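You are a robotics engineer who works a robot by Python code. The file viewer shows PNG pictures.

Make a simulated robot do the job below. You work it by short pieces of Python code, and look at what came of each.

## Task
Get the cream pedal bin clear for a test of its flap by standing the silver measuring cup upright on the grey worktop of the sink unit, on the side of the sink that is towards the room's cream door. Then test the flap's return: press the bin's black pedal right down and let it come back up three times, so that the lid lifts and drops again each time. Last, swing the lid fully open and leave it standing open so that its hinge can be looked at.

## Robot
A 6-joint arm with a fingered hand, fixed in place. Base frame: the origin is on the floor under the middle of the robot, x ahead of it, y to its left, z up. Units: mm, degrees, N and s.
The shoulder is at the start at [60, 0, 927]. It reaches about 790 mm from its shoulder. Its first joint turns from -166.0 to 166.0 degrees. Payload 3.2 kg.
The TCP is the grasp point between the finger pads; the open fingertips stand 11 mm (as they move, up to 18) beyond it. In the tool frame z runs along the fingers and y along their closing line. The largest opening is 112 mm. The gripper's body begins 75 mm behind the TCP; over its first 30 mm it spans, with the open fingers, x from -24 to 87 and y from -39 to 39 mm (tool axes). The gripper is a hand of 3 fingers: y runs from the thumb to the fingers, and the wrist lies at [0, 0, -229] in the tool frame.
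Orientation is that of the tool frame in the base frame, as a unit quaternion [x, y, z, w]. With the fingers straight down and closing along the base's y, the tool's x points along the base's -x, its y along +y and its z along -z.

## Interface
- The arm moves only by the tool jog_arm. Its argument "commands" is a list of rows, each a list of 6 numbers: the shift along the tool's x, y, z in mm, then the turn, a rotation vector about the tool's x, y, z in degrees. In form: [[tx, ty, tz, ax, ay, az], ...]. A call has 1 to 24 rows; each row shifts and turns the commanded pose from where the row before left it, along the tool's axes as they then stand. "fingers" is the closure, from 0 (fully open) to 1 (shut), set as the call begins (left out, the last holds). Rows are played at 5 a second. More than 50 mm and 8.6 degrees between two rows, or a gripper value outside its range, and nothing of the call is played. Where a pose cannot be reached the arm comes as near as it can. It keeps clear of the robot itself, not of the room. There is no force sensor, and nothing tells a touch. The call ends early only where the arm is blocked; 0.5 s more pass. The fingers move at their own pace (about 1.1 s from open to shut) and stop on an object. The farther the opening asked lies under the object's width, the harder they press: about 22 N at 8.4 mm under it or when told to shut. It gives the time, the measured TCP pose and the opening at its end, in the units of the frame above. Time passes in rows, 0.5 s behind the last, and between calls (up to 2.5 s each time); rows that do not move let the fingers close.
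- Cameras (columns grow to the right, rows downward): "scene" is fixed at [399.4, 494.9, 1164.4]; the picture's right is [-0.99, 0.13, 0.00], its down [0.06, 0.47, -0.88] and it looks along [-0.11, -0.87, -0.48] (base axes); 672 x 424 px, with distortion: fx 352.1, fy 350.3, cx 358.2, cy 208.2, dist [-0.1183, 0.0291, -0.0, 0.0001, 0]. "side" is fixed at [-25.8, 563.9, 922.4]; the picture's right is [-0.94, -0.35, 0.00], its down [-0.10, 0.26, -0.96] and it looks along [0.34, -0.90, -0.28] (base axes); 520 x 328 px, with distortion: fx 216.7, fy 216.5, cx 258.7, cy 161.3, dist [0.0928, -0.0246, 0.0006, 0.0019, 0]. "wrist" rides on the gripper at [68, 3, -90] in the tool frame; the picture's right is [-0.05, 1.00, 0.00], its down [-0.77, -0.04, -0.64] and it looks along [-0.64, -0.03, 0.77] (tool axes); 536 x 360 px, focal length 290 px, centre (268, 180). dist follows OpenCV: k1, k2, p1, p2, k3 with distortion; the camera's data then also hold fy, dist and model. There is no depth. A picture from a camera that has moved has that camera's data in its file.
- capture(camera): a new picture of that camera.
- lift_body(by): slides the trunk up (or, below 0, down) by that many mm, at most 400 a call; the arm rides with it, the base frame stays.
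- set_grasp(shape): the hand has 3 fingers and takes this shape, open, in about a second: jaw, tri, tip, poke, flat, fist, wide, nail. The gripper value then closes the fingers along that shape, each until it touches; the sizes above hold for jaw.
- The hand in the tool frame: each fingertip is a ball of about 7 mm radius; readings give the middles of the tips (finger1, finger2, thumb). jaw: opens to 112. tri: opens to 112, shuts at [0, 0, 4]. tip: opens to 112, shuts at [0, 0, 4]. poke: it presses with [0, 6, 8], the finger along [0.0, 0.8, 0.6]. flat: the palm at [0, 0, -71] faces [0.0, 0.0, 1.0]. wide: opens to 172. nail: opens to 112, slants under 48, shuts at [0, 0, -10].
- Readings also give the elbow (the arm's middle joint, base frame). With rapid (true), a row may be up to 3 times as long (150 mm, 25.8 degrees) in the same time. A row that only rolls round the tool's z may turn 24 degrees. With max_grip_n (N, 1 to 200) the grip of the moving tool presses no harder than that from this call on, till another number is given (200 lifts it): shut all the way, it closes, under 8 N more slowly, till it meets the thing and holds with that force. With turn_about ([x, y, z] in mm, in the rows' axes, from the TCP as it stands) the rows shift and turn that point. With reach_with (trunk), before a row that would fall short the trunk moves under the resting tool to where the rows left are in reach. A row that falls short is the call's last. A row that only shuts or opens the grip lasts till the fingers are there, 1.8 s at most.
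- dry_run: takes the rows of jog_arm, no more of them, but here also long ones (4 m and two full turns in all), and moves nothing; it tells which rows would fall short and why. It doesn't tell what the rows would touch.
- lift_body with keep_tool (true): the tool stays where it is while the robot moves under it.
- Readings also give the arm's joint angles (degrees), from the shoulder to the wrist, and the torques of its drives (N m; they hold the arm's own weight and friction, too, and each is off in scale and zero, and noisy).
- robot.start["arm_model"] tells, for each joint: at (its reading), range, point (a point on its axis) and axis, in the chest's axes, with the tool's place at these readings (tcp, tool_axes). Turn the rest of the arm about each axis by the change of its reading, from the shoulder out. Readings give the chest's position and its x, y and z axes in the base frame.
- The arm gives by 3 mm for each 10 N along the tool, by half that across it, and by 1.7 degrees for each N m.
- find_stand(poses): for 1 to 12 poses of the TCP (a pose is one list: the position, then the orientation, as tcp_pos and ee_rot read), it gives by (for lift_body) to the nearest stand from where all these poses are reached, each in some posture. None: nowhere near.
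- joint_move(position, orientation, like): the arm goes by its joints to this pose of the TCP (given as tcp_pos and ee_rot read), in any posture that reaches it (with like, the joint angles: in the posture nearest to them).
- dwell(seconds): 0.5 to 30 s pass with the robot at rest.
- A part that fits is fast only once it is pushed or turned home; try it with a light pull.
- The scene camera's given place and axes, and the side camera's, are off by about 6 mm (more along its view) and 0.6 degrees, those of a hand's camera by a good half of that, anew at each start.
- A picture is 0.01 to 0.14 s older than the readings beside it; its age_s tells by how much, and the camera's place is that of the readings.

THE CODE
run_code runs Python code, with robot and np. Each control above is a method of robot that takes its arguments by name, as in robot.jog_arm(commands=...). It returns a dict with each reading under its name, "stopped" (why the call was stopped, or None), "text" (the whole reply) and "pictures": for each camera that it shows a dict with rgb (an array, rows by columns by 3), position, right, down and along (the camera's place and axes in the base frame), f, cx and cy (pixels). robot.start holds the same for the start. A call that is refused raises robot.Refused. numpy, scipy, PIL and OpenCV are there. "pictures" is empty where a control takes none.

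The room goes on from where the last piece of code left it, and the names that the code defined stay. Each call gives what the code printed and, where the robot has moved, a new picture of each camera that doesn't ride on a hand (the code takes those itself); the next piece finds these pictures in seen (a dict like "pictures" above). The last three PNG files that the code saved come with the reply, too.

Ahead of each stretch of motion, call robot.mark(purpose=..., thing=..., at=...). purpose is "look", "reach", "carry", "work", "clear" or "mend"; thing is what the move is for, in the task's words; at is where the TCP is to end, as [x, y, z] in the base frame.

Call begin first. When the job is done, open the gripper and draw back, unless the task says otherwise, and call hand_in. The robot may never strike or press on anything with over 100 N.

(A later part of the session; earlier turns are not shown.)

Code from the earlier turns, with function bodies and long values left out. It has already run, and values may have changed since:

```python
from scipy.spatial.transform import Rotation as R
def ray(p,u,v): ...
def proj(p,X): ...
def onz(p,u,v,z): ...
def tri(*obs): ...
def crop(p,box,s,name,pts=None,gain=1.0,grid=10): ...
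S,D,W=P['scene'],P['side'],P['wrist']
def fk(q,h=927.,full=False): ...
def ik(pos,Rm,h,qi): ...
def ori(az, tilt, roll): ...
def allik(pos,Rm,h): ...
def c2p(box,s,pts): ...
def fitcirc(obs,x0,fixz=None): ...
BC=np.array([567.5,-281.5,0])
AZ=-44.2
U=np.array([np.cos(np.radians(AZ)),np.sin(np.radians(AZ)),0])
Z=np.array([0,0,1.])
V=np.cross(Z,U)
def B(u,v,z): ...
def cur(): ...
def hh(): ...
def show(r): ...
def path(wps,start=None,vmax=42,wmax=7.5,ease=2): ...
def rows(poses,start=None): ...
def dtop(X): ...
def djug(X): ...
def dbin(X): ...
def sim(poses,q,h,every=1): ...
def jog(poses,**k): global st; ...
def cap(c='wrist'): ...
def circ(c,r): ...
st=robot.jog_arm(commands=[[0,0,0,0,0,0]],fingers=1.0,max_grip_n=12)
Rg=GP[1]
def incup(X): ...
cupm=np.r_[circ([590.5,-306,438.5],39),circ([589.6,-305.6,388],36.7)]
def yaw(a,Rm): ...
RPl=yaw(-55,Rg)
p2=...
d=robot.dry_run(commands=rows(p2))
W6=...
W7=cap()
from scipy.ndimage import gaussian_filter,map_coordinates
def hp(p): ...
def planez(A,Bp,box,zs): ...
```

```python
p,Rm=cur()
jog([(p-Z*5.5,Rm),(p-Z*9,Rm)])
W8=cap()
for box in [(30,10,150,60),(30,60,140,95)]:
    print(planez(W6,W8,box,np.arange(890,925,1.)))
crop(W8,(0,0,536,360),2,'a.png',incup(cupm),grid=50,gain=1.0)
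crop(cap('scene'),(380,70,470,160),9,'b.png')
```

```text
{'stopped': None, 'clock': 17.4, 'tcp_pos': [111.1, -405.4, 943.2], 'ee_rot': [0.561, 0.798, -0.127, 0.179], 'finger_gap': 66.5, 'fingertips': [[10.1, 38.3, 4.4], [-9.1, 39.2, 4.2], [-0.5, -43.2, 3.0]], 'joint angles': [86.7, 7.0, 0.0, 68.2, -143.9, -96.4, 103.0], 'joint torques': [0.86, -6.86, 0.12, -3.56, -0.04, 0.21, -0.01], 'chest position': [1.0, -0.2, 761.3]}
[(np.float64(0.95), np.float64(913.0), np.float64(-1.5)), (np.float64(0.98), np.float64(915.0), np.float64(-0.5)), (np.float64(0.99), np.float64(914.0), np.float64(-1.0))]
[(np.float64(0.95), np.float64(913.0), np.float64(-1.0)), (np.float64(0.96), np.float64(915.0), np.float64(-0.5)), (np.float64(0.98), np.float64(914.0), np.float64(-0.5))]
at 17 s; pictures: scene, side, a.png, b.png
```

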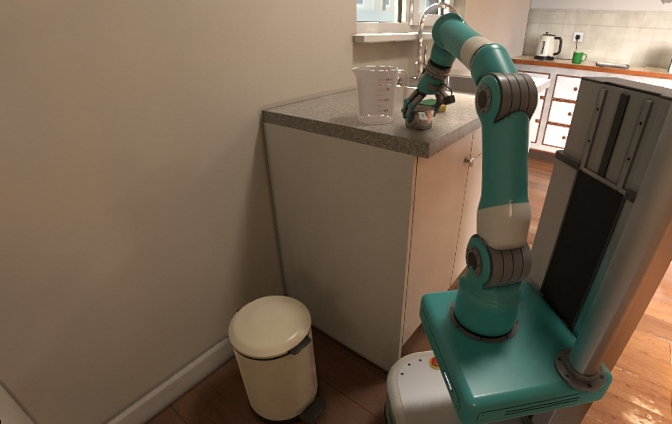

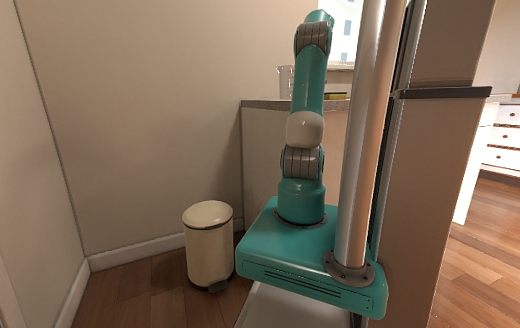

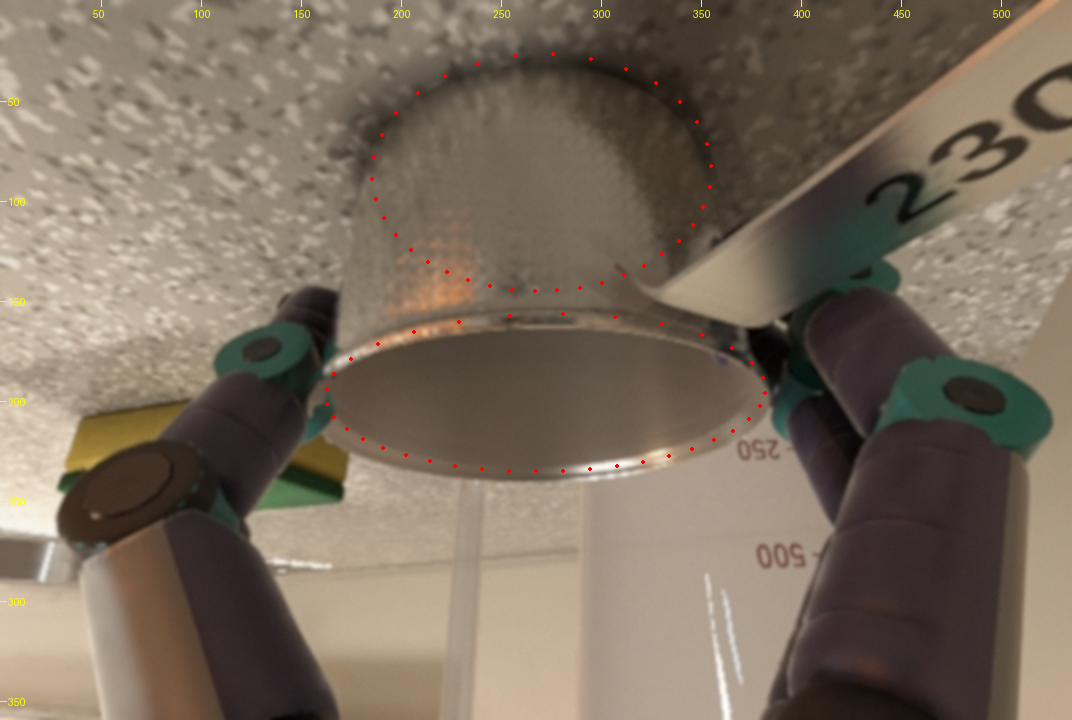

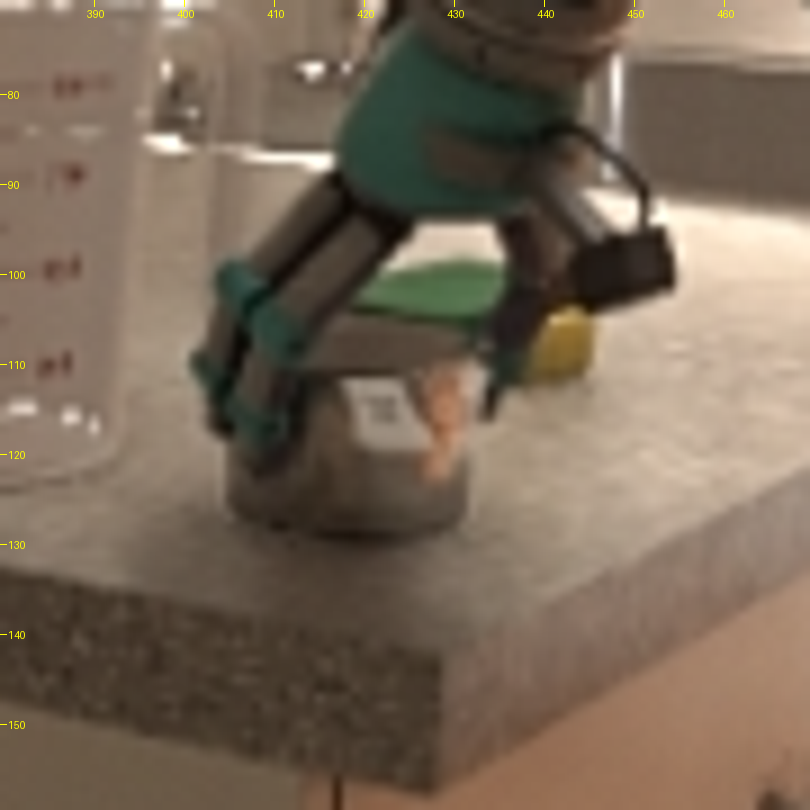

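```python
RET=np.array([113,-393,1012.])
robot.mark(purpose='clear',thing='silver measuring cup',at=RET.tolist())
st=robot.jog_arm(commands=[[0,0,0,0,0,0]],fingers=0.1);show(st)
p,Rm=cur()
pr=path([(p+Z*35,Rm),(RET,Rm)],vmax=28)
q=sim(pr,st['joint angles'],hh())
jog(pr)
W9=cap()
crop(W9,(0,0,536,360),2,'a.png',grid=50,gain=1.0)
crop(cap('scene'),(340,50,490,170),7,'b.png')
p3=path([(np.array([270,-290,1000.]),ori(-38,25,0)),(np.array([400,-190,800.]),ori(5,24,0)),(np.array([415,-130,560.]),ori(15,22,0)),(np.array([415,-135,410.]),ori(-10,20,0))],vmax=46,wmax=8)
q=sim(p3,st['joint angles'],hh())
print(len(p3))
p4=path([(B(-153,0,85),ori(AZ,20,0))],start=(np.array([415,-135,190.]),ori(-10,20,0)))
q=sim(p4,q,540)
q=sim([(B(-153,0,20),ori(AZ,20,0))],q,540)
```

```text
{'stopped': None, 'clock': 19.0, 'tcp_pos': [111.6, -404.4, 942.0], 'ee_rot': [0.561, 0.799, -0.127, 0.178], 'finger_gap': 101.1, 'fingertips': [[9.7, 57.5, 4.7], [-10.4, 56.8, 4.5], [-0.4, -58.3, 3.1]], 'joint angles': [86.7, 7.0, 0.0, 68.5, -143.9, -96.2, 102.9], 'joint torques': [0.36, -6.67, 0.3, -4.06, 0.11, 0.29, 0.03], 'chest position': [1.0, -0.2, 761.3]}
0 [ 112. -404.  950.] [  87.    7.    0.   66. -143.  -99.  104.] 0.0 arm top/jug/bin [154, 141, 583] tcp [45, 92, 654] cam [86, 194, 697]
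1 [ 112. -404.  966.] [  87.    9.    0.   60. -140. -105.  108.] 0.0 arm top/jug/bin [170, 142, 583] tcp [61, 92, 668] cam [102, 194, 711]
2 [ 112. -402.  990.] [  86.   13.    0.   49. -135. -115.  114.] 0.0 arm top/jug/bin [193, 149, 583] tcp [85, 94, 688] cam [125, 196, 731]
3 [ 113. -397. 1005.] [  86.   14.    0.   42. -131. -123.  119.] 0.0 arm top/jug/bin [208, 158, 583] tcp [100, 98, 700] cam [141, 201, 744]
4 [ 113. -393. 1012.] [  86.   15.    0.   39. -128. -127.  122.] 0.0 arm top/jug/bin [216, 163, 583] tcp [107, 100, 705] cam [148, 203, 750]
{'stopped': None, 'clock': 20.6, 'tcp_pos': [110.2, -394.0, 1014.4], 'ee_rot': [0.561, 0.799, -0.127, 0.178], 'finger_gap': 101.1, 'fingertips': [[9.7, 57.5, 4.7], [-10.4, 56.8, 4.5], [-0.4, -58.3, 3.1]], 'joint angles': [86.4, 15.8, 0.0, 37.7, -127.6, -127.8, 122.1], 'joint torques': [0.93, -7.23, 0.14, -3.17, 0.09, 0.21, 0.01], 'chest position': [1.0, -0.2, 761.3]}
0 [ 123. -386. 1014.] [  85.   14.    0.   40. -128. -127.  121.] 0.0 arm top/jug/bin [218, 165, 583] tcp [109, 100, 702] cam [150, 205, 749]
1 [ 148. -370. 1014.] [  81.   11.    0.   45. -129. -125.  119.] 0.0 arm top/jug/bin [217, 167, 583] tcp [109, 102, 689] cam [149, 208, 740]
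2 [ 187. -346. 1011.] [  75.    7.    0.   50. -131. -121.  116.] 0.0 arm top/jug/bin [215, 174, 583] tcp [106, 114, 669] cam [147, 215, 726]
3 [ 224. -321. 1007.] [  68.    5.    0.   55. -132. -119.  114.] 0.0 arm top/jug/bin [215, 186, 583] tcp [109, 137, 651] cam [149, 223, 712]
4 [ 259. -298. 1002.] [  62.    4.    0.   58. -132. -117.  111.] 0.0 arm top/jug/bin [219, 201, 583] tcp [125, 165, 634] cam [154, 232, 699]
5 [ 288. -277.  993.] [  57.    3.    0.   61. -133. -114.  106.] 0.0 arm top/jug/bin [222, 215, 583] tcp [143, 192, 617] cam [157, 239, 683]
6 [ 315. -260.  972.] [  53.    2.    0.   68. -135. -107.   99.] 0.0 arm top/jug/bin [217, 227, 583] tcp [159, 217, 591] cam [153, 244, 657]
7 [ 340. -243.  942.] [  49.    1.    0.   76. -137.  -99.   89.] 0.0 arm top/jug/bin [210, 240, 583] tcp [177, 242, 557] cam [147, 247, 623]
8 [ 362. -228.  906.] [  46.    1.    0.   83. -139.  -90.   80.] 0.0 arm top/jug/bin [204, 252, 583] tcp [200, 266, 519] cam [146, 251, 583]
9 [ 381. -213.  868.] [  43.    2.    0.   91. -140.  -81.   70.] 0.0 arm top/jug/bin [204, 258, 583] tcp [223, 287, 478] cam [154, 256, 542]
10 [ 395. -199.  827.] [  40.    4.    0.   98. -141.  -72.   61.] 0.0 arm top/jug/bin [207, 266, 553] tcp [243, 306, 437] cam [167, 263, 500]
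11 [ 402. -185.  785.] [  38.    5.    0.  105. -143.  -63.   53.] 0.0 arm top/jug/bin [207, 278, 511] tcp [259, 322, 396] cam [178, 272, 459]
12 [ 406. -170.  743.] [  36.    7.    0.  112. -143.  -53.   46.] 0.0 arm top/jug/bin [205, 290, 470] tcp [272, 337, 355] cam [189, 284, 419]
13 [ 410. -156.  700.] [  33.   10.    0.  118. -142.  -44.   37.] 0.0 arm top/jug/bin [206, 302, 429] tcp [285, 352, 314] cam [199, 294, 380]
14 [ 412. -143.  656.] [  31.   15.    0.  122. -138.  -34.   27.] 0.0 arm top/jug/bin [208, 313, 389] tcp [296, 364, 274] cam [208, 304, 342]
15 [ 414. -134.  612.] [  30.   21.    0.  125. -130.  -26.   13.] 0.0 arm top/jug/bin [213, 321, 347] tcp [304, 373, 234] cam [215, 311, 304]
16 [ 415. -130.  567.] [  29.   29.    0.  127. -112.  -20.   -9.] 0.0 arm top/jug/bin [214, 324, 306] tcp [307, 377, 194] cam [218, 315, 267]
17 [ 415. -130.  522.] [ 29.  37.   0. 127. -84. -16. -37.] 0.0 arm top/jug/bin [217, 327, 265] tcp [307, 377, 155] cam [220, 318, 234]
18 [ 415. -131.  478.] [ 27.  45.   0. 126. -47. -17. -67.] 0.0 arm top/jug/bin [219, 337, 228] tcp [307, 376, 121] cam [228, 329, 210]
19 [ 415. -132.  443.] [ 25.  52.   0. 124. -23. -20. -80.] 0.0 arm top/jug/bin [226, 346, 200] tcp [305, 375, 99] cam [237, 341, 196]
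20 [ 415. -134.  421.] [ 24.  57.   0. 123. -12. -22. -84.] 0.0 arm top/jug/bin [229, 353, 184] tcp [304, 373, 90] cam [243, 349, 190]
21 [ 415. -135.  410.] [ 24.  59.   0. 122.  -8. -23. -84.] 0.0 arm top/jug/bin [230, 355, 176] tcp [304, 372, 87] cam [246, 353, 187]
22
0 [ 418. -138.  183.] [ 23.  60.   0. 120.  -5. -23. -84.] 0.0 arm top/jug/bin [231, 357, 117] tcp [304, 371, 82] cam [250, 355, 174]
1 [ 424. -143.  169.] [ 23.  63.   0. 117.   0. -23. -84.] 0.0 arm top/jug/bin [233, 360, 111] tcp [304, 369, 74] cam [257, 360, 169]
2 [ 432. -151.  148.] [ 22.  67.   0. 112.   8. -22. -84.] 0.0 arm top/jug/bin [236, 364, 101] tcp [304, 367, 62] cam [268, 367, 160]
3 [ 441. -159.  127.] [ 21.  72.   0. 106.  16. -21. -86.] 0.0 arm top/jug/bin [238, 365, 91] tcp [304, 364, 50] cam [280, 374, 151]
4 [ 449. -167.  106.] [ 20.  76.   0. 100.  26. -19. -90.] 0.0 arm top/jug/bin [241, 367, 80] tcp [304, 362, 39] cam [293, 381, 141]
5 [ 455. -172.   92.] [ 20.  79.   0.  95.  35. -17. -94.] 0.0 arm top/jug/bin [242, 368, 72] tcp [305, 361, 31] cam [301, 386, 133]
6 [ 458. -175.   85.] [ 19.  81.   0.  93.  40. -16. -98.] 0.0 arm top/jug/bin [243, 369, 68] tcp [305, 361, 27] cam [305, 388, 130]
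0 [ 458. -175.   20.] [  19.   93.    0.   79.   42.  -15. -100.] 0.0 arm top/jug/bin [243, 369, 68] tcp [305, 361, 27] cam [305, 388, 130]
at 21 s; pictures: scene, side, a.png, b.png
```

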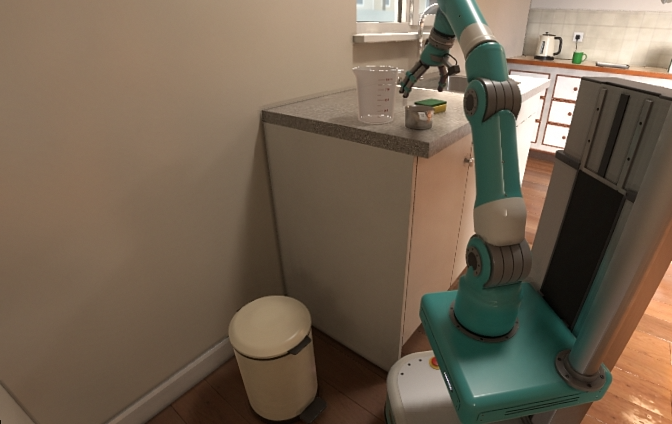

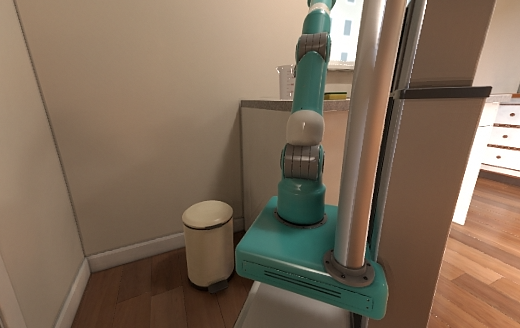

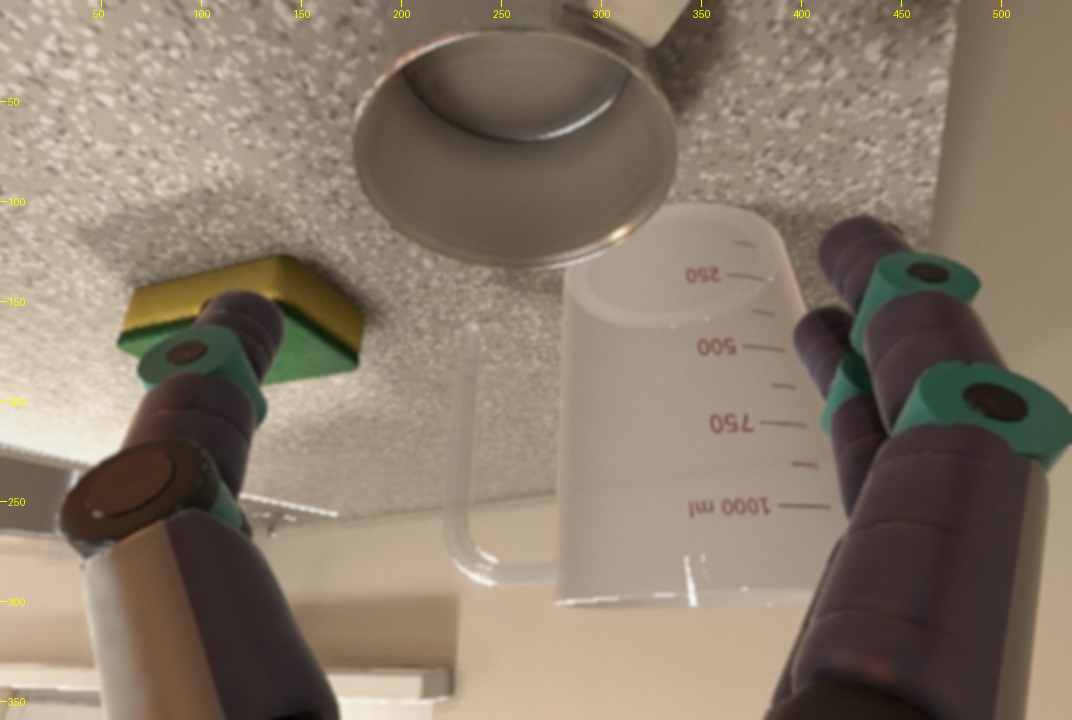

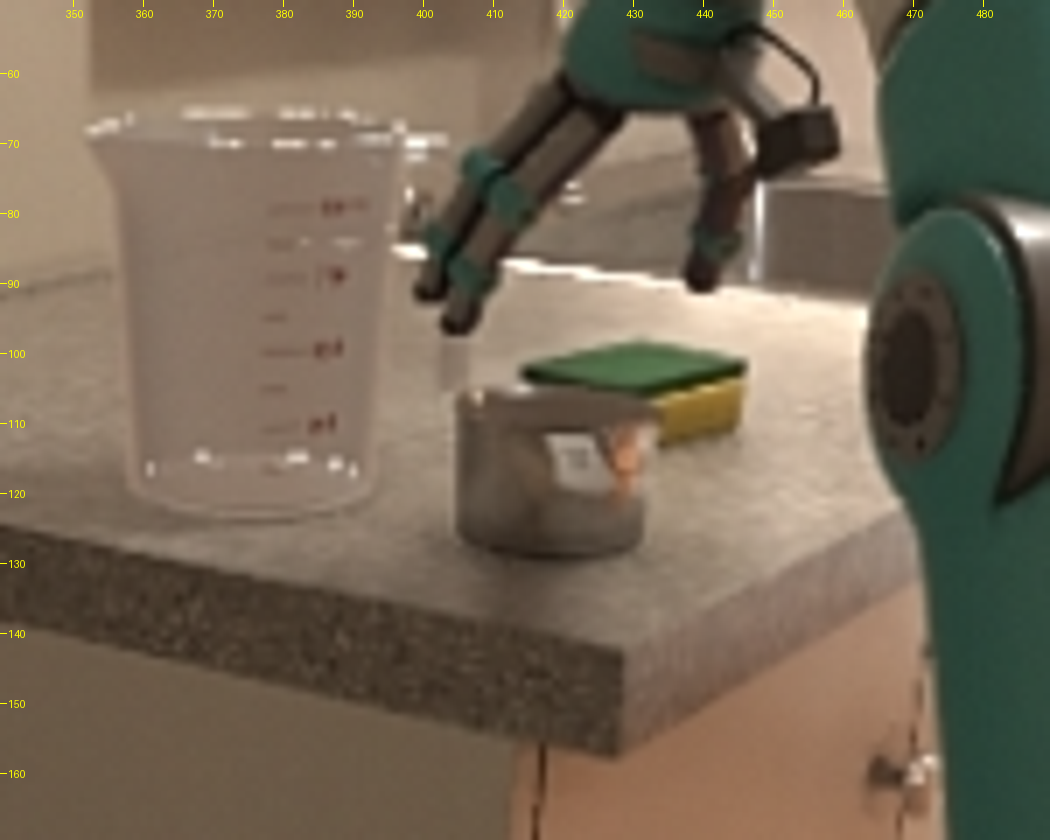

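```python
MID=np.array([412,-135,400.]);RM=ori(-12,26,0)
p3=path([(np.array([270,-290,1000.]),ori(-38,25,0)),(np.array([400,-180,800.]),ori(10,27,0)),(np.array([415,-115,590.]),ori(22,29,0)),(np.array([413,-122,480.]),ori(8,28,0)),(MID,RM)],vmax=44,wmax=7.5)
q=sim(p3,st['joint angles'],hh())
print(len(p3))
print(robot.dry_run(commands=rows(p3)[:24])['text'])
RP=ori(-40,26,0)
p4=path([(B(-155,0,85),RP)],start=(MID-Z*200,RM))
q=sim(p4,q,560)
q=sim([(B(-153,0,20),RP)],q,560)
```

```text
0 [ 123. -386. 1014.] [  85.   14.    0.   39. -128. -127.  121.] 0.0 arm top/jug/bin [218, 165, 583] tcp [109, 100, 702] cam [150, 205, 749]
1 [ 147. -371. 1014.] [  81.   11.    0.   44. -129. -125.  119.] 0.0 arm top/jug/bin [217, 166, 583] tcp [109, 101, 689] cam [149, 207, 740]
2 [ 184. -348. 1012.] [  75.    8.    0.   50. -131. -122.  117.] 0.0 arm top/jug/bin [215, 173, 583] tcp [107, 112, 670] cam [147, 213, 727]
3 [ 220. -325. 1008.] [  69.    5.    0.   54. -132. -120.  114.] 0.0 arm top/jug/bin [215, 184, 583] tcp [108, 133, 653] cam [148, 221, 714]
4 [ 253. -303. 1003.] [  63.    4.    0.   57. -132. -117.  112.] 0.0 arm top/jug/bin [218, 198, 583] tcp [121, 159, 637] cam [153, 230, 701]
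5 [ 280. -282.  997.] [  58.    3.    0.   60. -132. -115.  108.] 0.0 arm top/jug/bin [222, 212, 583] tcp [139, 185, 623] cam [157, 237, 689]
6 [ 304. -265.  982.] [  54.    2.    0.   65. -133. -110.  101.] 0.0 arm top/jug/bin [220, 223, 583] tcp [154, 208, 603] cam [155, 242, 669]
7 [ 326. -249.  960.] [  51.    1.    0.   72. -135. -103.   93.] 0.0 arm top/jug/bin [215, 234, 583] tcp [169, 231, 577] cam [149, 246, 643]
8 [ 347. -235.  933.] [  48.    0.    0.   79. -136.  -96.   84.] 0.0 arm top/jug/bin [208, 246, 583] tcp [187, 253, 547] cam [145, 248, 611]
9 [ 366. -220.  900.] [  46.    0.    0.   86. -137.  -87.   73.] 0.0 arm top/jug/bin [204, 255, 583] tcp [209, 275, 512] cam [146, 252, 574]
10 [ 383. -205.  863.] [  43.    1.    0.   94. -138.  -79.   63.] 0.0 arm top/jug/bin [204, 258, 583] tcp [231, 296, 473] cam [155, 257, 533]
11 [ 395. -189.  824.] [  41.    2.    0.  101. -138.  -71.   53.] 0.0 arm top/jug/bin [204, 265, 548] tcp [251, 315, 434] cam [167, 264, 492]
12 [ 402. -173.  784.] [  39.    4.    0.  108. -137.  -62.   43.] 0.0 arm top/jug/bin [199, 275, 509] tcp [267, 332, 396] cam [178, 273, 452]
13 [ 407. -156.  744.] [  37.    6.    0.  115. -135.  -53.   33.] 0.0 arm top/jug/bin [196, 286, 470] tcp [283, 350, 358] cam [190, 285, 414]
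14 [ 410. -140.  704.] [  35.    9.    0.  121. -131.  -45.   21.] 0.0 arm top/jug/bin [197, 297, 432] tcp [297, 366, 321] cam [201, 297, 376]
15 [ 413. -126.  663.] [  33.   14.    0.  126. -123.  -37.    7.] 0.0 arm top/jug/bin [199, 306, 393] tcp [308, 379, 284] cam [211, 307, 338]
16 [ 415. -117.  621.] [  32.   20.    0.  129. -110.  -30.  -12.] 0.0 arm top/jug/bin [203, 313, 354] tcp [316, 388, 246] cam [217, 314, 301]
17 [ 415. -115.  577.] [ 32.  28.   0. 130. -92. -27. -34.] 0.0 arm top/jug/bin [203, 315, 314] tcp [318, 390, 208] cam [219, 316, 265]
18 [ 414. -117.  534.] [ 31.  36.   0. 132. -65. -26. -57.] 0.0 arm top/jug/bin [208, 320, 276] tcp [316, 388, 171] cam [221, 321, 236]
19 [ 413. -121.  492.] [ 30.  44.   0. 132. -38. -29. -76.] 0.0 arm top/jug/bin [211, 329, 242] tcp [313, 384, 137] cam [225, 329, 214]
20 [ 413. -125.  453.] [ 28.  52.   0. 130. -20. -34. -83.] 0.0 arm top/jug/bin [217, 339, 212] tcp [309, 380, 111] cam [231, 338, 200]
21 [ 412. -130.  423.] [ 26.  58.   0. 128.  -9. -37. -84.] 0.0 arm top/jug/bin [224, 348, 191] tcp [305, 376, 95] cam [237, 347, 192]
22 [ 412. -133.  407.] [ 25.  61.   0. 126.  -3. -38. -83.] 0.0 arm top/jug/bin [227, 353, 180] tcp [303, 372, 90] cam [242, 353, 190]
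23 [ 412. -135.  400.] [ 24.  62.   0. 125.   0. -38. -83.] 0.0 arm top/jug/bin [228, 356, 175] tcp [302, 371, 88] cam [245, 356, 189]
24
every row is in reach
fingertips at the last pose, as now bent (base frame): [[419.0, -74.0, 392.0], [436.0, -78.0, 400.0], [403.0, -188.0, 397.0]]
0 [ 416. -138.  190.] [ 24.  64.   0. 123.   2. -38. -82.] 0.0 arm top/jug/bin [230, 358, 130] tcp [302, 370, 83] cam [249, 358, 181]
1 [ 423. -145.  171.] [ 23.  68.   0. 119.   7. -38. -81.] 0.0 arm top/jug/bin [233, 361, 122] tcp [302, 368, 73] cam [257, 362, 174]
2 [ 434. -154.  142.] [ 21.  74.   0. 111.  13. -36. -80.] 0.0 arm top/jug/bin [237, 364, 109] tcp [303, 365, 58] cam [270, 369, 162]
3 [ 445. -164.  114.] [ 20.  79.   0. 103.  20. -33. -81.] 0.0 arm top/jug/bin [241, 366, 96] tcp [304, 363, 44] cam [284, 376, 149]
4 [ 453. -170.   95.] [ 19.  83.   0.  97.  26. -30. -82.] 0.0 arm top/jug/bin [244, 368, 86] tcp [304, 361, 34] cam [293, 381, 140]
5 [ 456. -173.   85.] [ 19.  85.   0.  93.  29. -29. -84.] 0.0 arm top/jug/bin [245, 369, 81] tcp [305, 361, 29] cam [297, 383, 136]
0 [ 458. -175.   20.] [ 19.  98.   0.  78.  31. -26. -87.] 0.0 arm top/jug/bin [244, 368, 79] tcp [305, 361, 27] cam [297, 382, 134]
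at 21 s; pictures: scene, side
```

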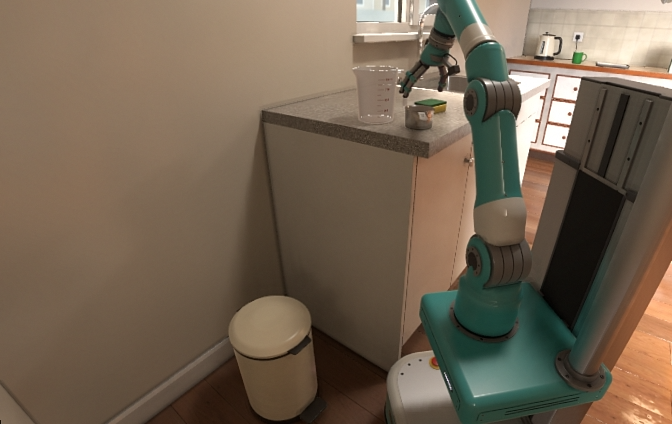

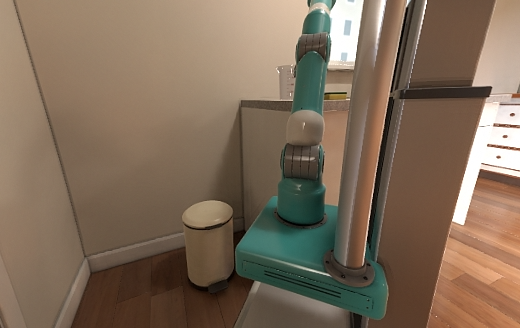

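```python
robot.mark(purpose='reach',thing="bin's black pedal",at=B(-155,0,75).round().tolist())
jog(p3,fingers=1.0,max_grip_n=200)
W10=cap()
def rect(u0,u1,w,z): return np.array([B(u,v,z) for u in np.linspace(u0,u1,4) for v in (-w,w)]+[B(u0,v,z) for v in np.linspace(-w,w,7)])
binm=np.r_[circ(B(0,0,357),126),circ(B(0,0,30),122),rect(-142,-122,30,358),rect(-172,-122,41,47)]
crop(W10,(0,0,536,360),2,'a.png',binm,grid=50,gain=1.2)
```

```text
{'stopped': None, 'clock': 25.8, 'tcp_pos': [412.3, -130.8, 399.0], 'ee_rot': [0.101, 0.969, -0.022, 0.223], 'finger_gap': 0.2, 'fingertips': [[10.0, -2.9, 1.0], [-9.4, -3.0, 0.7], [0.4, 1.8, -0.4]], 'joint angles': [23.6, 62.3, 0.0, 125.0, 0.2, -38.5, -82.5], 'joint torques': [0.23, -10.94, 0.19, -0.1, 0.06, -0.25, -0.06], 'chest position': [1.1, -0.2, 761.3]}
at 26 s; pictures: scene, side, a.png
```

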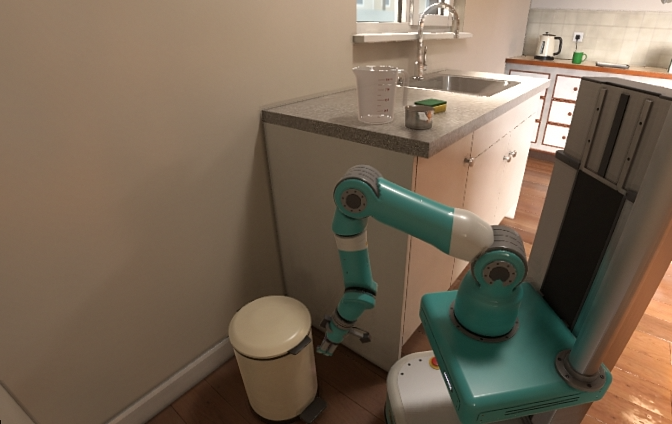

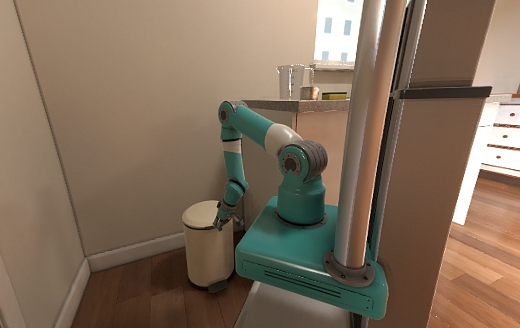

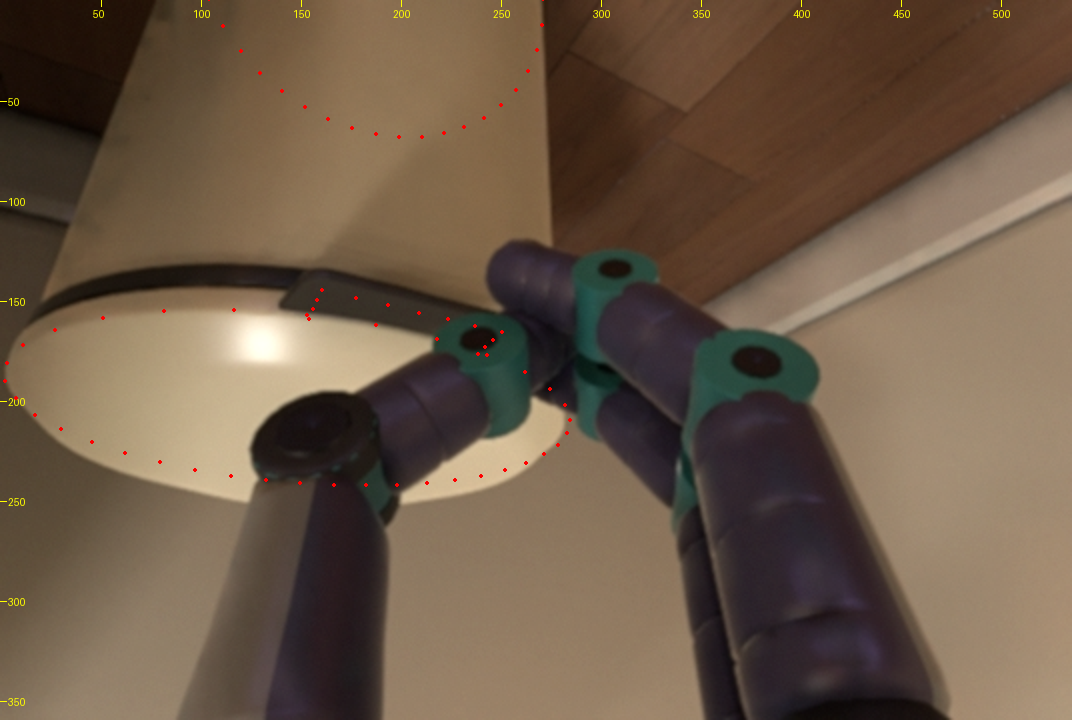

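```python
st=robot.lift_body(by=-200);show(st)
W11=cap()
p4=path([(B(-158,0,90),RP)],vmax=35)
q=sim(p4,st['joint angles'],hh())
jog(p4)
W12=cap()
crop(W11,(0,0,536,360),2,'a.png',binm,grid=50,gain=1.5)
crop(W12,(0,0,536,360),2,'b.png',binm,grid=50,gain=1.5)
```

```text
{'stopped': None, 'clock': 28.8, 'tcp_pos': [413.1, -131.0, 200.2], 'ee_rot': [0.1, 0.969, -0.022, 0.223], 'finger_gap': 0.2, 'fingertips': [[9.6, -3.6, 0.6], [-10.3, -3.8, 1.6], [0.7, 2.2, -0.4]], 'joint angles': [23.6, 62.1, 0.0, 125.1, 0.1, -38.5, -82.5], 'joint torques': [0.57, -10.52, 0.16, -0.66, 0.03, -0.23, 0.03], 'chest position': [-0.2, 0.5, 560.8]}
0 [ 417. -134.  191.] [ 23.  64.   0. 123.   3. -38. -82.] 0.0 arm top/jug/bin [232, 361, 131] tcp [305, 374, 85] cam [252, 361, 182]
1 [ 423. -141.  173.] [ 22.  68.   0. 119.   7. -38. -81.] 0.0 arm top/jug/bin [234, 364, 124] tcp [305, 371, 75] cam [260, 365, 175]
2 [ 434. -151.  145.] [ 21.  73.   0. 112.  13. -36. -80.] 0.0 arm top/jug/bin [239, 366, 111] tcp [305, 367, 61] cam [272, 371, 164]
3 [ 444. -161.  118.] [ 20.  79.   0. 104.  21. -33. -80.] 0.0 arm top/jug/bin [242, 368, 98] tcp [305, 364, 46] cam [284, 378, 152]
4 [ 451. -168.   99.] [ 19.  82.   0.  98.  26. -31. -82.] 0.0 arm top/jug/bin [244, 369, 89] tcp [305, 362, 37] cam [293, 382, 143]
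5 [ 454. -171.   90.] [ 19.  84.   0.  95.  29. -29. -83.] 0.0 arm top/jug/bin [245, 370, 84] tcp [305, 361, 32] cam [297, 384, 139]
{'stopped': None, 'clock': 30.7, 'tcp_pos': [453.1, -170.9, 90.1], 'ee_rot': [0.335, 0.915, -0.073, 0.214], 'finger_gap': 0.2, 'fingertips': [[10.0, -3.1, 2.3], [-9.5, -3.1, 2.1], [0.7, 2.2, -0.4]], 'joint angles': [18.7, 84.3, 0.0, 95.2, 28.4, -29.8, -81.8], 'joint torques': [0.17, -11.82, 0.05, -0.99, 0.06, -0.16, 0.02], 'chest position': [-0.2, 0.5, 560.7]}
at 31 s; pictures: scene, side, a.png, b.png
```

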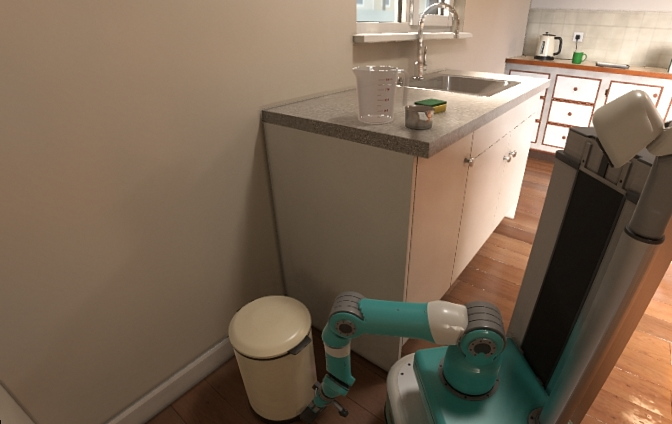

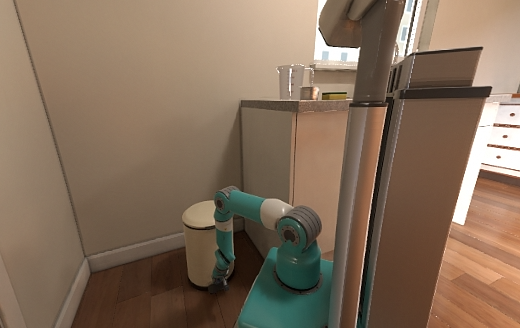

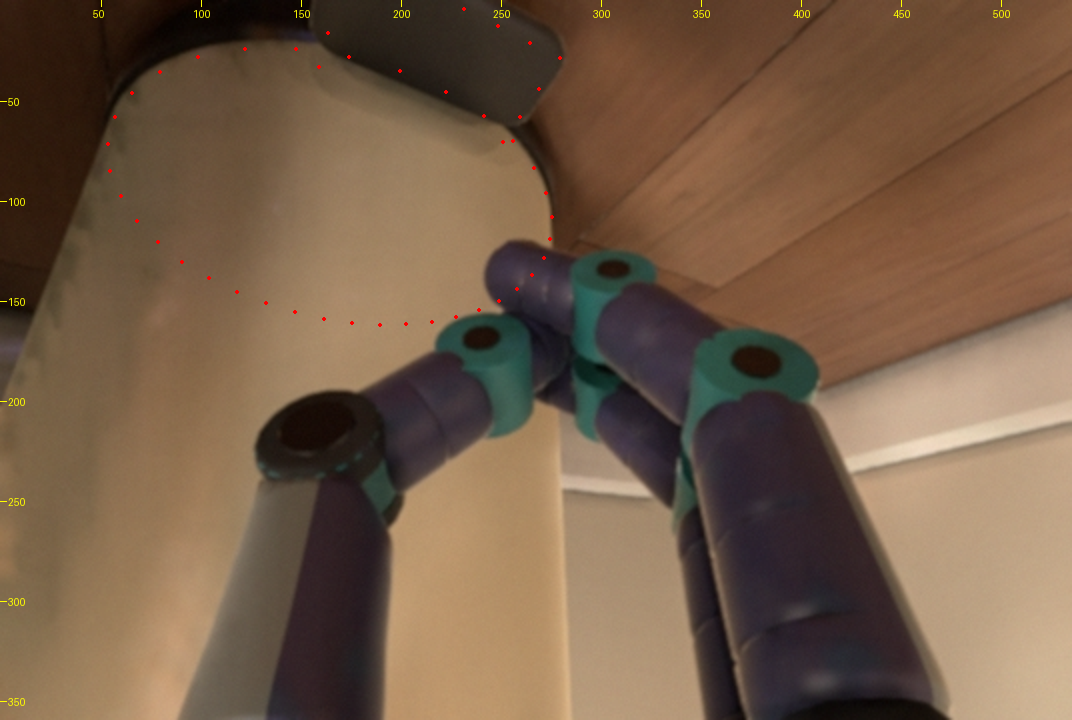

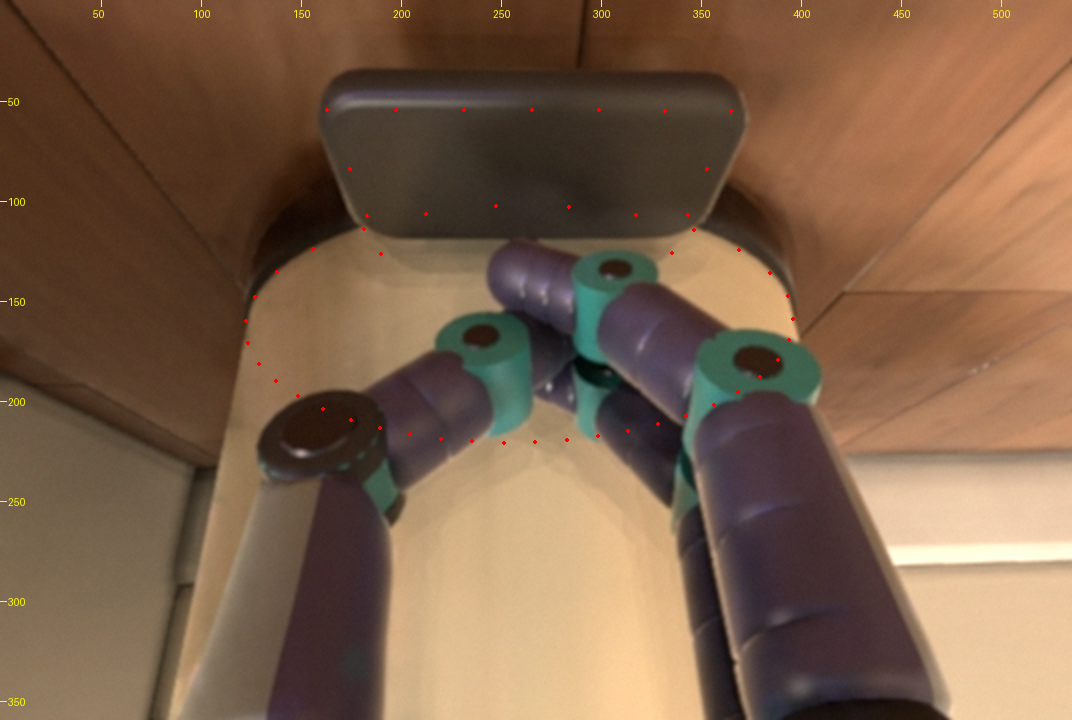

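```python
def toB(X): d=np.array(X)-BC;return np.array([d@U,d@V,d[2]]).round(1)
def h2(x,y): return (x/2-.5,y/2-.5)
def rayB(p,pt,z): return toB(onz(p,*h2(*pt),z))
for z in (38,41,44,47,50):
    print(z,'rear edge',rayB(W11,(400,84),z),rayB(W12,(530,237),z),' right edge',rayB(W11,(548,90),z),rayB(W12,(728,170),z),'front',rayB(W12,(530,104),z),rayB(W11,(535,12),z),'left',rayB(W12,(337,170),z))
for z in (346,349,352,355,358):
    print(z,'tab outer corner',rayB(W10,(320,269),z),toB(onz(S,311,340,z)),toB(onz(W,307.5,52.7,z)),'front',rayB(W10,(440,297),z),'root',rayB(W10,(279,305),z))
```

```text
38 rear edge [-122.1   -8.5   38. ] [-117.5    0.8   38. ]  right edge [-150.3   48.9   38. ] [-145.2   50.9   38. ] front [-165.5   -0.    38. ] [-178.3   26.2   38. ] left [-145.2  -47.7   38. ]
41 rear edge [-124.6   -9.1   41. ] [-121.5    0.7   41. ]  right edge [-152.4   47.5   41. ] [-148.4   49.3   41. ] front [-1.682e+02 -1.000e-01  4.100e+01] [-180.    25.1   41. ] left [-148.5  -46.4   41. ]
44 rear edge [-127.2   -9.7   44. ] [-125.6    0.6   44. ]  right edge [-154.6   46.1   44. ] [-151.7   47.7   44. ] front [-170.9   -0.3   44. ] [-181.8   24.    44. ] left [-151.7  -45.2   44. ]
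47 rear edge [-129.7  -10.3   47. ] [-129.6    0.4   47. ]  right edge [-156.7   44.7   47. ] [-154.9   46.1   47. ] front [-173.5   -0.4   47. ] [-183.5   22.9   47. ] left [-155.   -43.9   47. ]
50 rear edge [-132.3  -10.9   50. ] [-133.7    0.3   50. ]  right edge [-158.9   43.3   50. ] [-158.2   44.6   50. ] front [-176.2   -0.5   50. ] [-185.3   21.9   50. ] left [-158.2  -42.6   50. ]
346 tab outer corner [-133.8  -30.4  346. ] [-134.5  -37.4  346. ] [-141.6  -26.2  346. ] front [-135.2    9.4  346. ] root [-104.1  -38.4  346. ]
349 tab outer corner [-138.6  -31.   349. ] [-136.4  -35.6  349. ] [-142.  -27.  349.] front [-140.     7.7  349. ] root [-109.8  -38.8  349. ]
352 tab outer corner [-143.4  -31.6  352. ] [-138.3  -33.9  352. ] [-142.4  -27.9  352. ] front [-144.7    6.   352. ] root [-115.4  -39.1  352. ]
355 tab outer corner [-148.3  -32.2  355. ] [-140.3  -32.1  355. ] [-142.7  -28.7  355. ] front [-149.5    4.3  355. ] root [-121.1  -39.4  355. ]
358 tab outer corner [-153.1  -32.7  358. ] [-142.2  -30.4  358. ] [-143.1  -29.6  358. ] front [-154.3    2.5  358. ] root [-126.7  -39.8  358. ]
at 31 s; pictures: none, as the robot has not moved
```

```python
robot.mark(purpose='work',thing="bin's black pedal",at=B(-154,0,33).round().tolist())
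jog([(B(-155,0,76),RP),(B(-154,0,63),RP),(B(-154,0,55),RP),(B(-154,0,48),RP),(B(-154,0,42),RP)])
print(toB(cur()[0]))
W13=cap()
crop(W13,(0,0,536,360),2,'a.png',binm,grid=50,gain=1.5)
S13=cap('scene');D13=cap('side')
crop(S13,(190,200,370,424),4,'b.png',gain=1.4,grid=20)
crop(D13,(160,130,270,305),5,'c.png',gain=1.4,grid=20)
```

```text
{'stopped': None, 'clock': 32.2, 'tcp_pos': [460.2, -174.4, 47.8], 'ee_rot': [0.334, 0.915, -0.081, 0.211], 'finger_gap': 0.2, 'fingertips': [[9.6, -7.7, -2.7], [-9.6, -5.2, -0.3], [0.0, 5.0, -2.0]], 'joint angles': [18.6, 93.2, 0.0, 83.7, 31.8, -26.8, -87.0], 'joint torques': [2.01, -5.57, 0.23, 1.37, 0.4, 0.89, 0.03], 'chest position': [-0.6, 0.6, 560.7]}
[-151.6    2.    47.8]
at 33 s; pictures: scene, side, a.png, b.png, c.png
```

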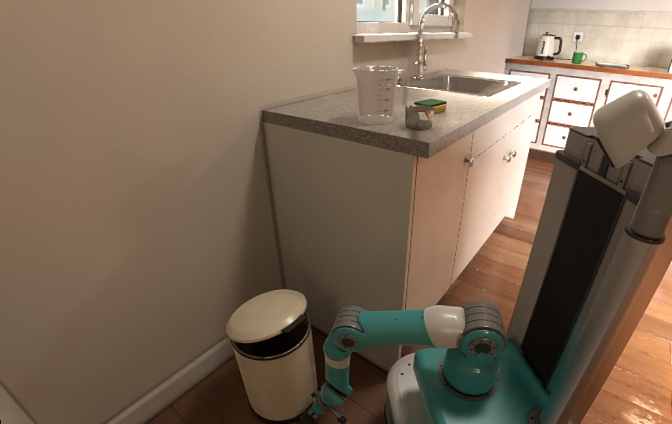

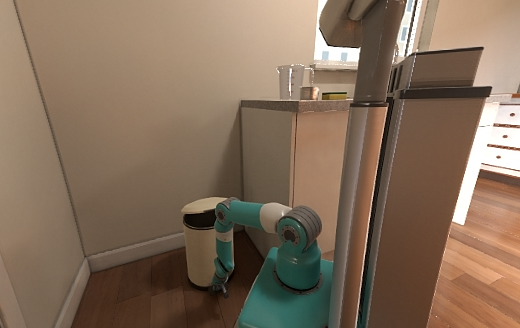

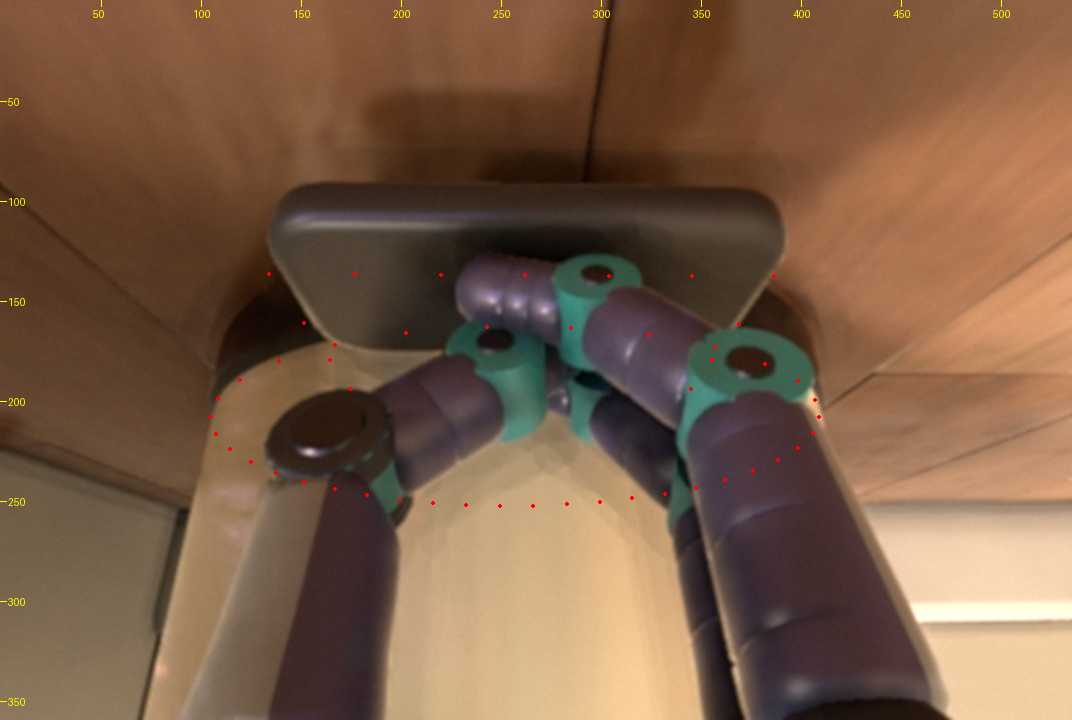

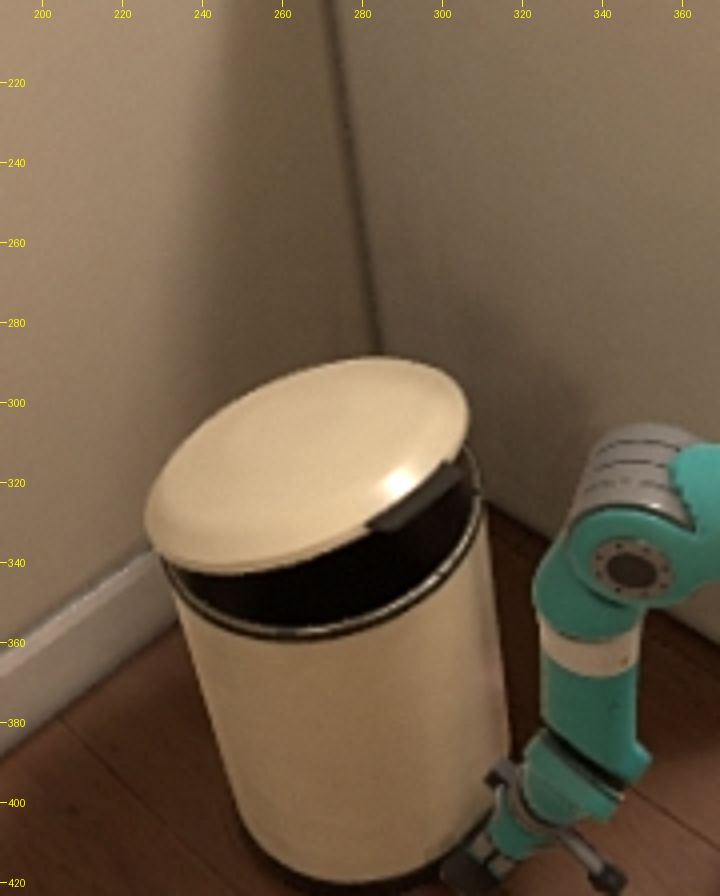

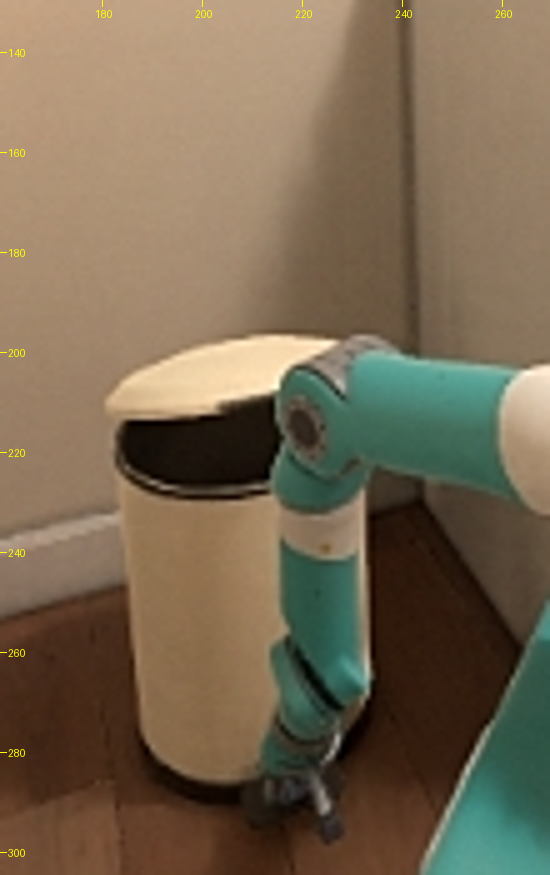

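```python
CMD=(B(-154,0,42),RP)
def jogc(poses,**k):
    global st,CMD
    st=robot.jog_arm(commands=rows(poses,start=CMD),**k);CMD=poses[-1];show(st);print('B',toB(cur()[0]),'cmd',toB(CMD[0]));return st
jogc([(B(-155,0,36),RP),(B(-156,0,30),RP)])
W14=cap()
crop(W14,(0,0,536,360),2,'a.png',binm,grid=50,gain=1.5)
S14=cap('scene');D14=cap('side')
crop(S14,(190,200,370,424),4,'b.png',gain=1.4,grid=20)
crop(D14,(160,130,270,305),5,'c.png',gain=1.4,grid=20)
```

```text
{'stopped': None, 'clock': 34.9, 'tcp_pos': [457.7, -175.5, 33.6], 'ee_rot': [0.334, 0.915, -0.082, 0.211], 'finger_gap': 0.2, 'fingertips': [[10.2, -7.3, -0.9], [-9.9, -3.5, 1.8], [-0.1, 2.1, -0.2]], 'joint angles': [18.6, 95.7, 0.0, 81.0, 32.0, -26.7, -87.4], 'joint torques': [-0.15, -7.02, 0.26, 0.7, -0.14, 1.11, 0.12], 'chest position': [-0.5, 0.6, 560.6]}
B [-152.6   -0.6   33.6] cmd [-156.    0.   30.]
at 35 s; pictures: scene, side, a.png, b.png, c.png
```

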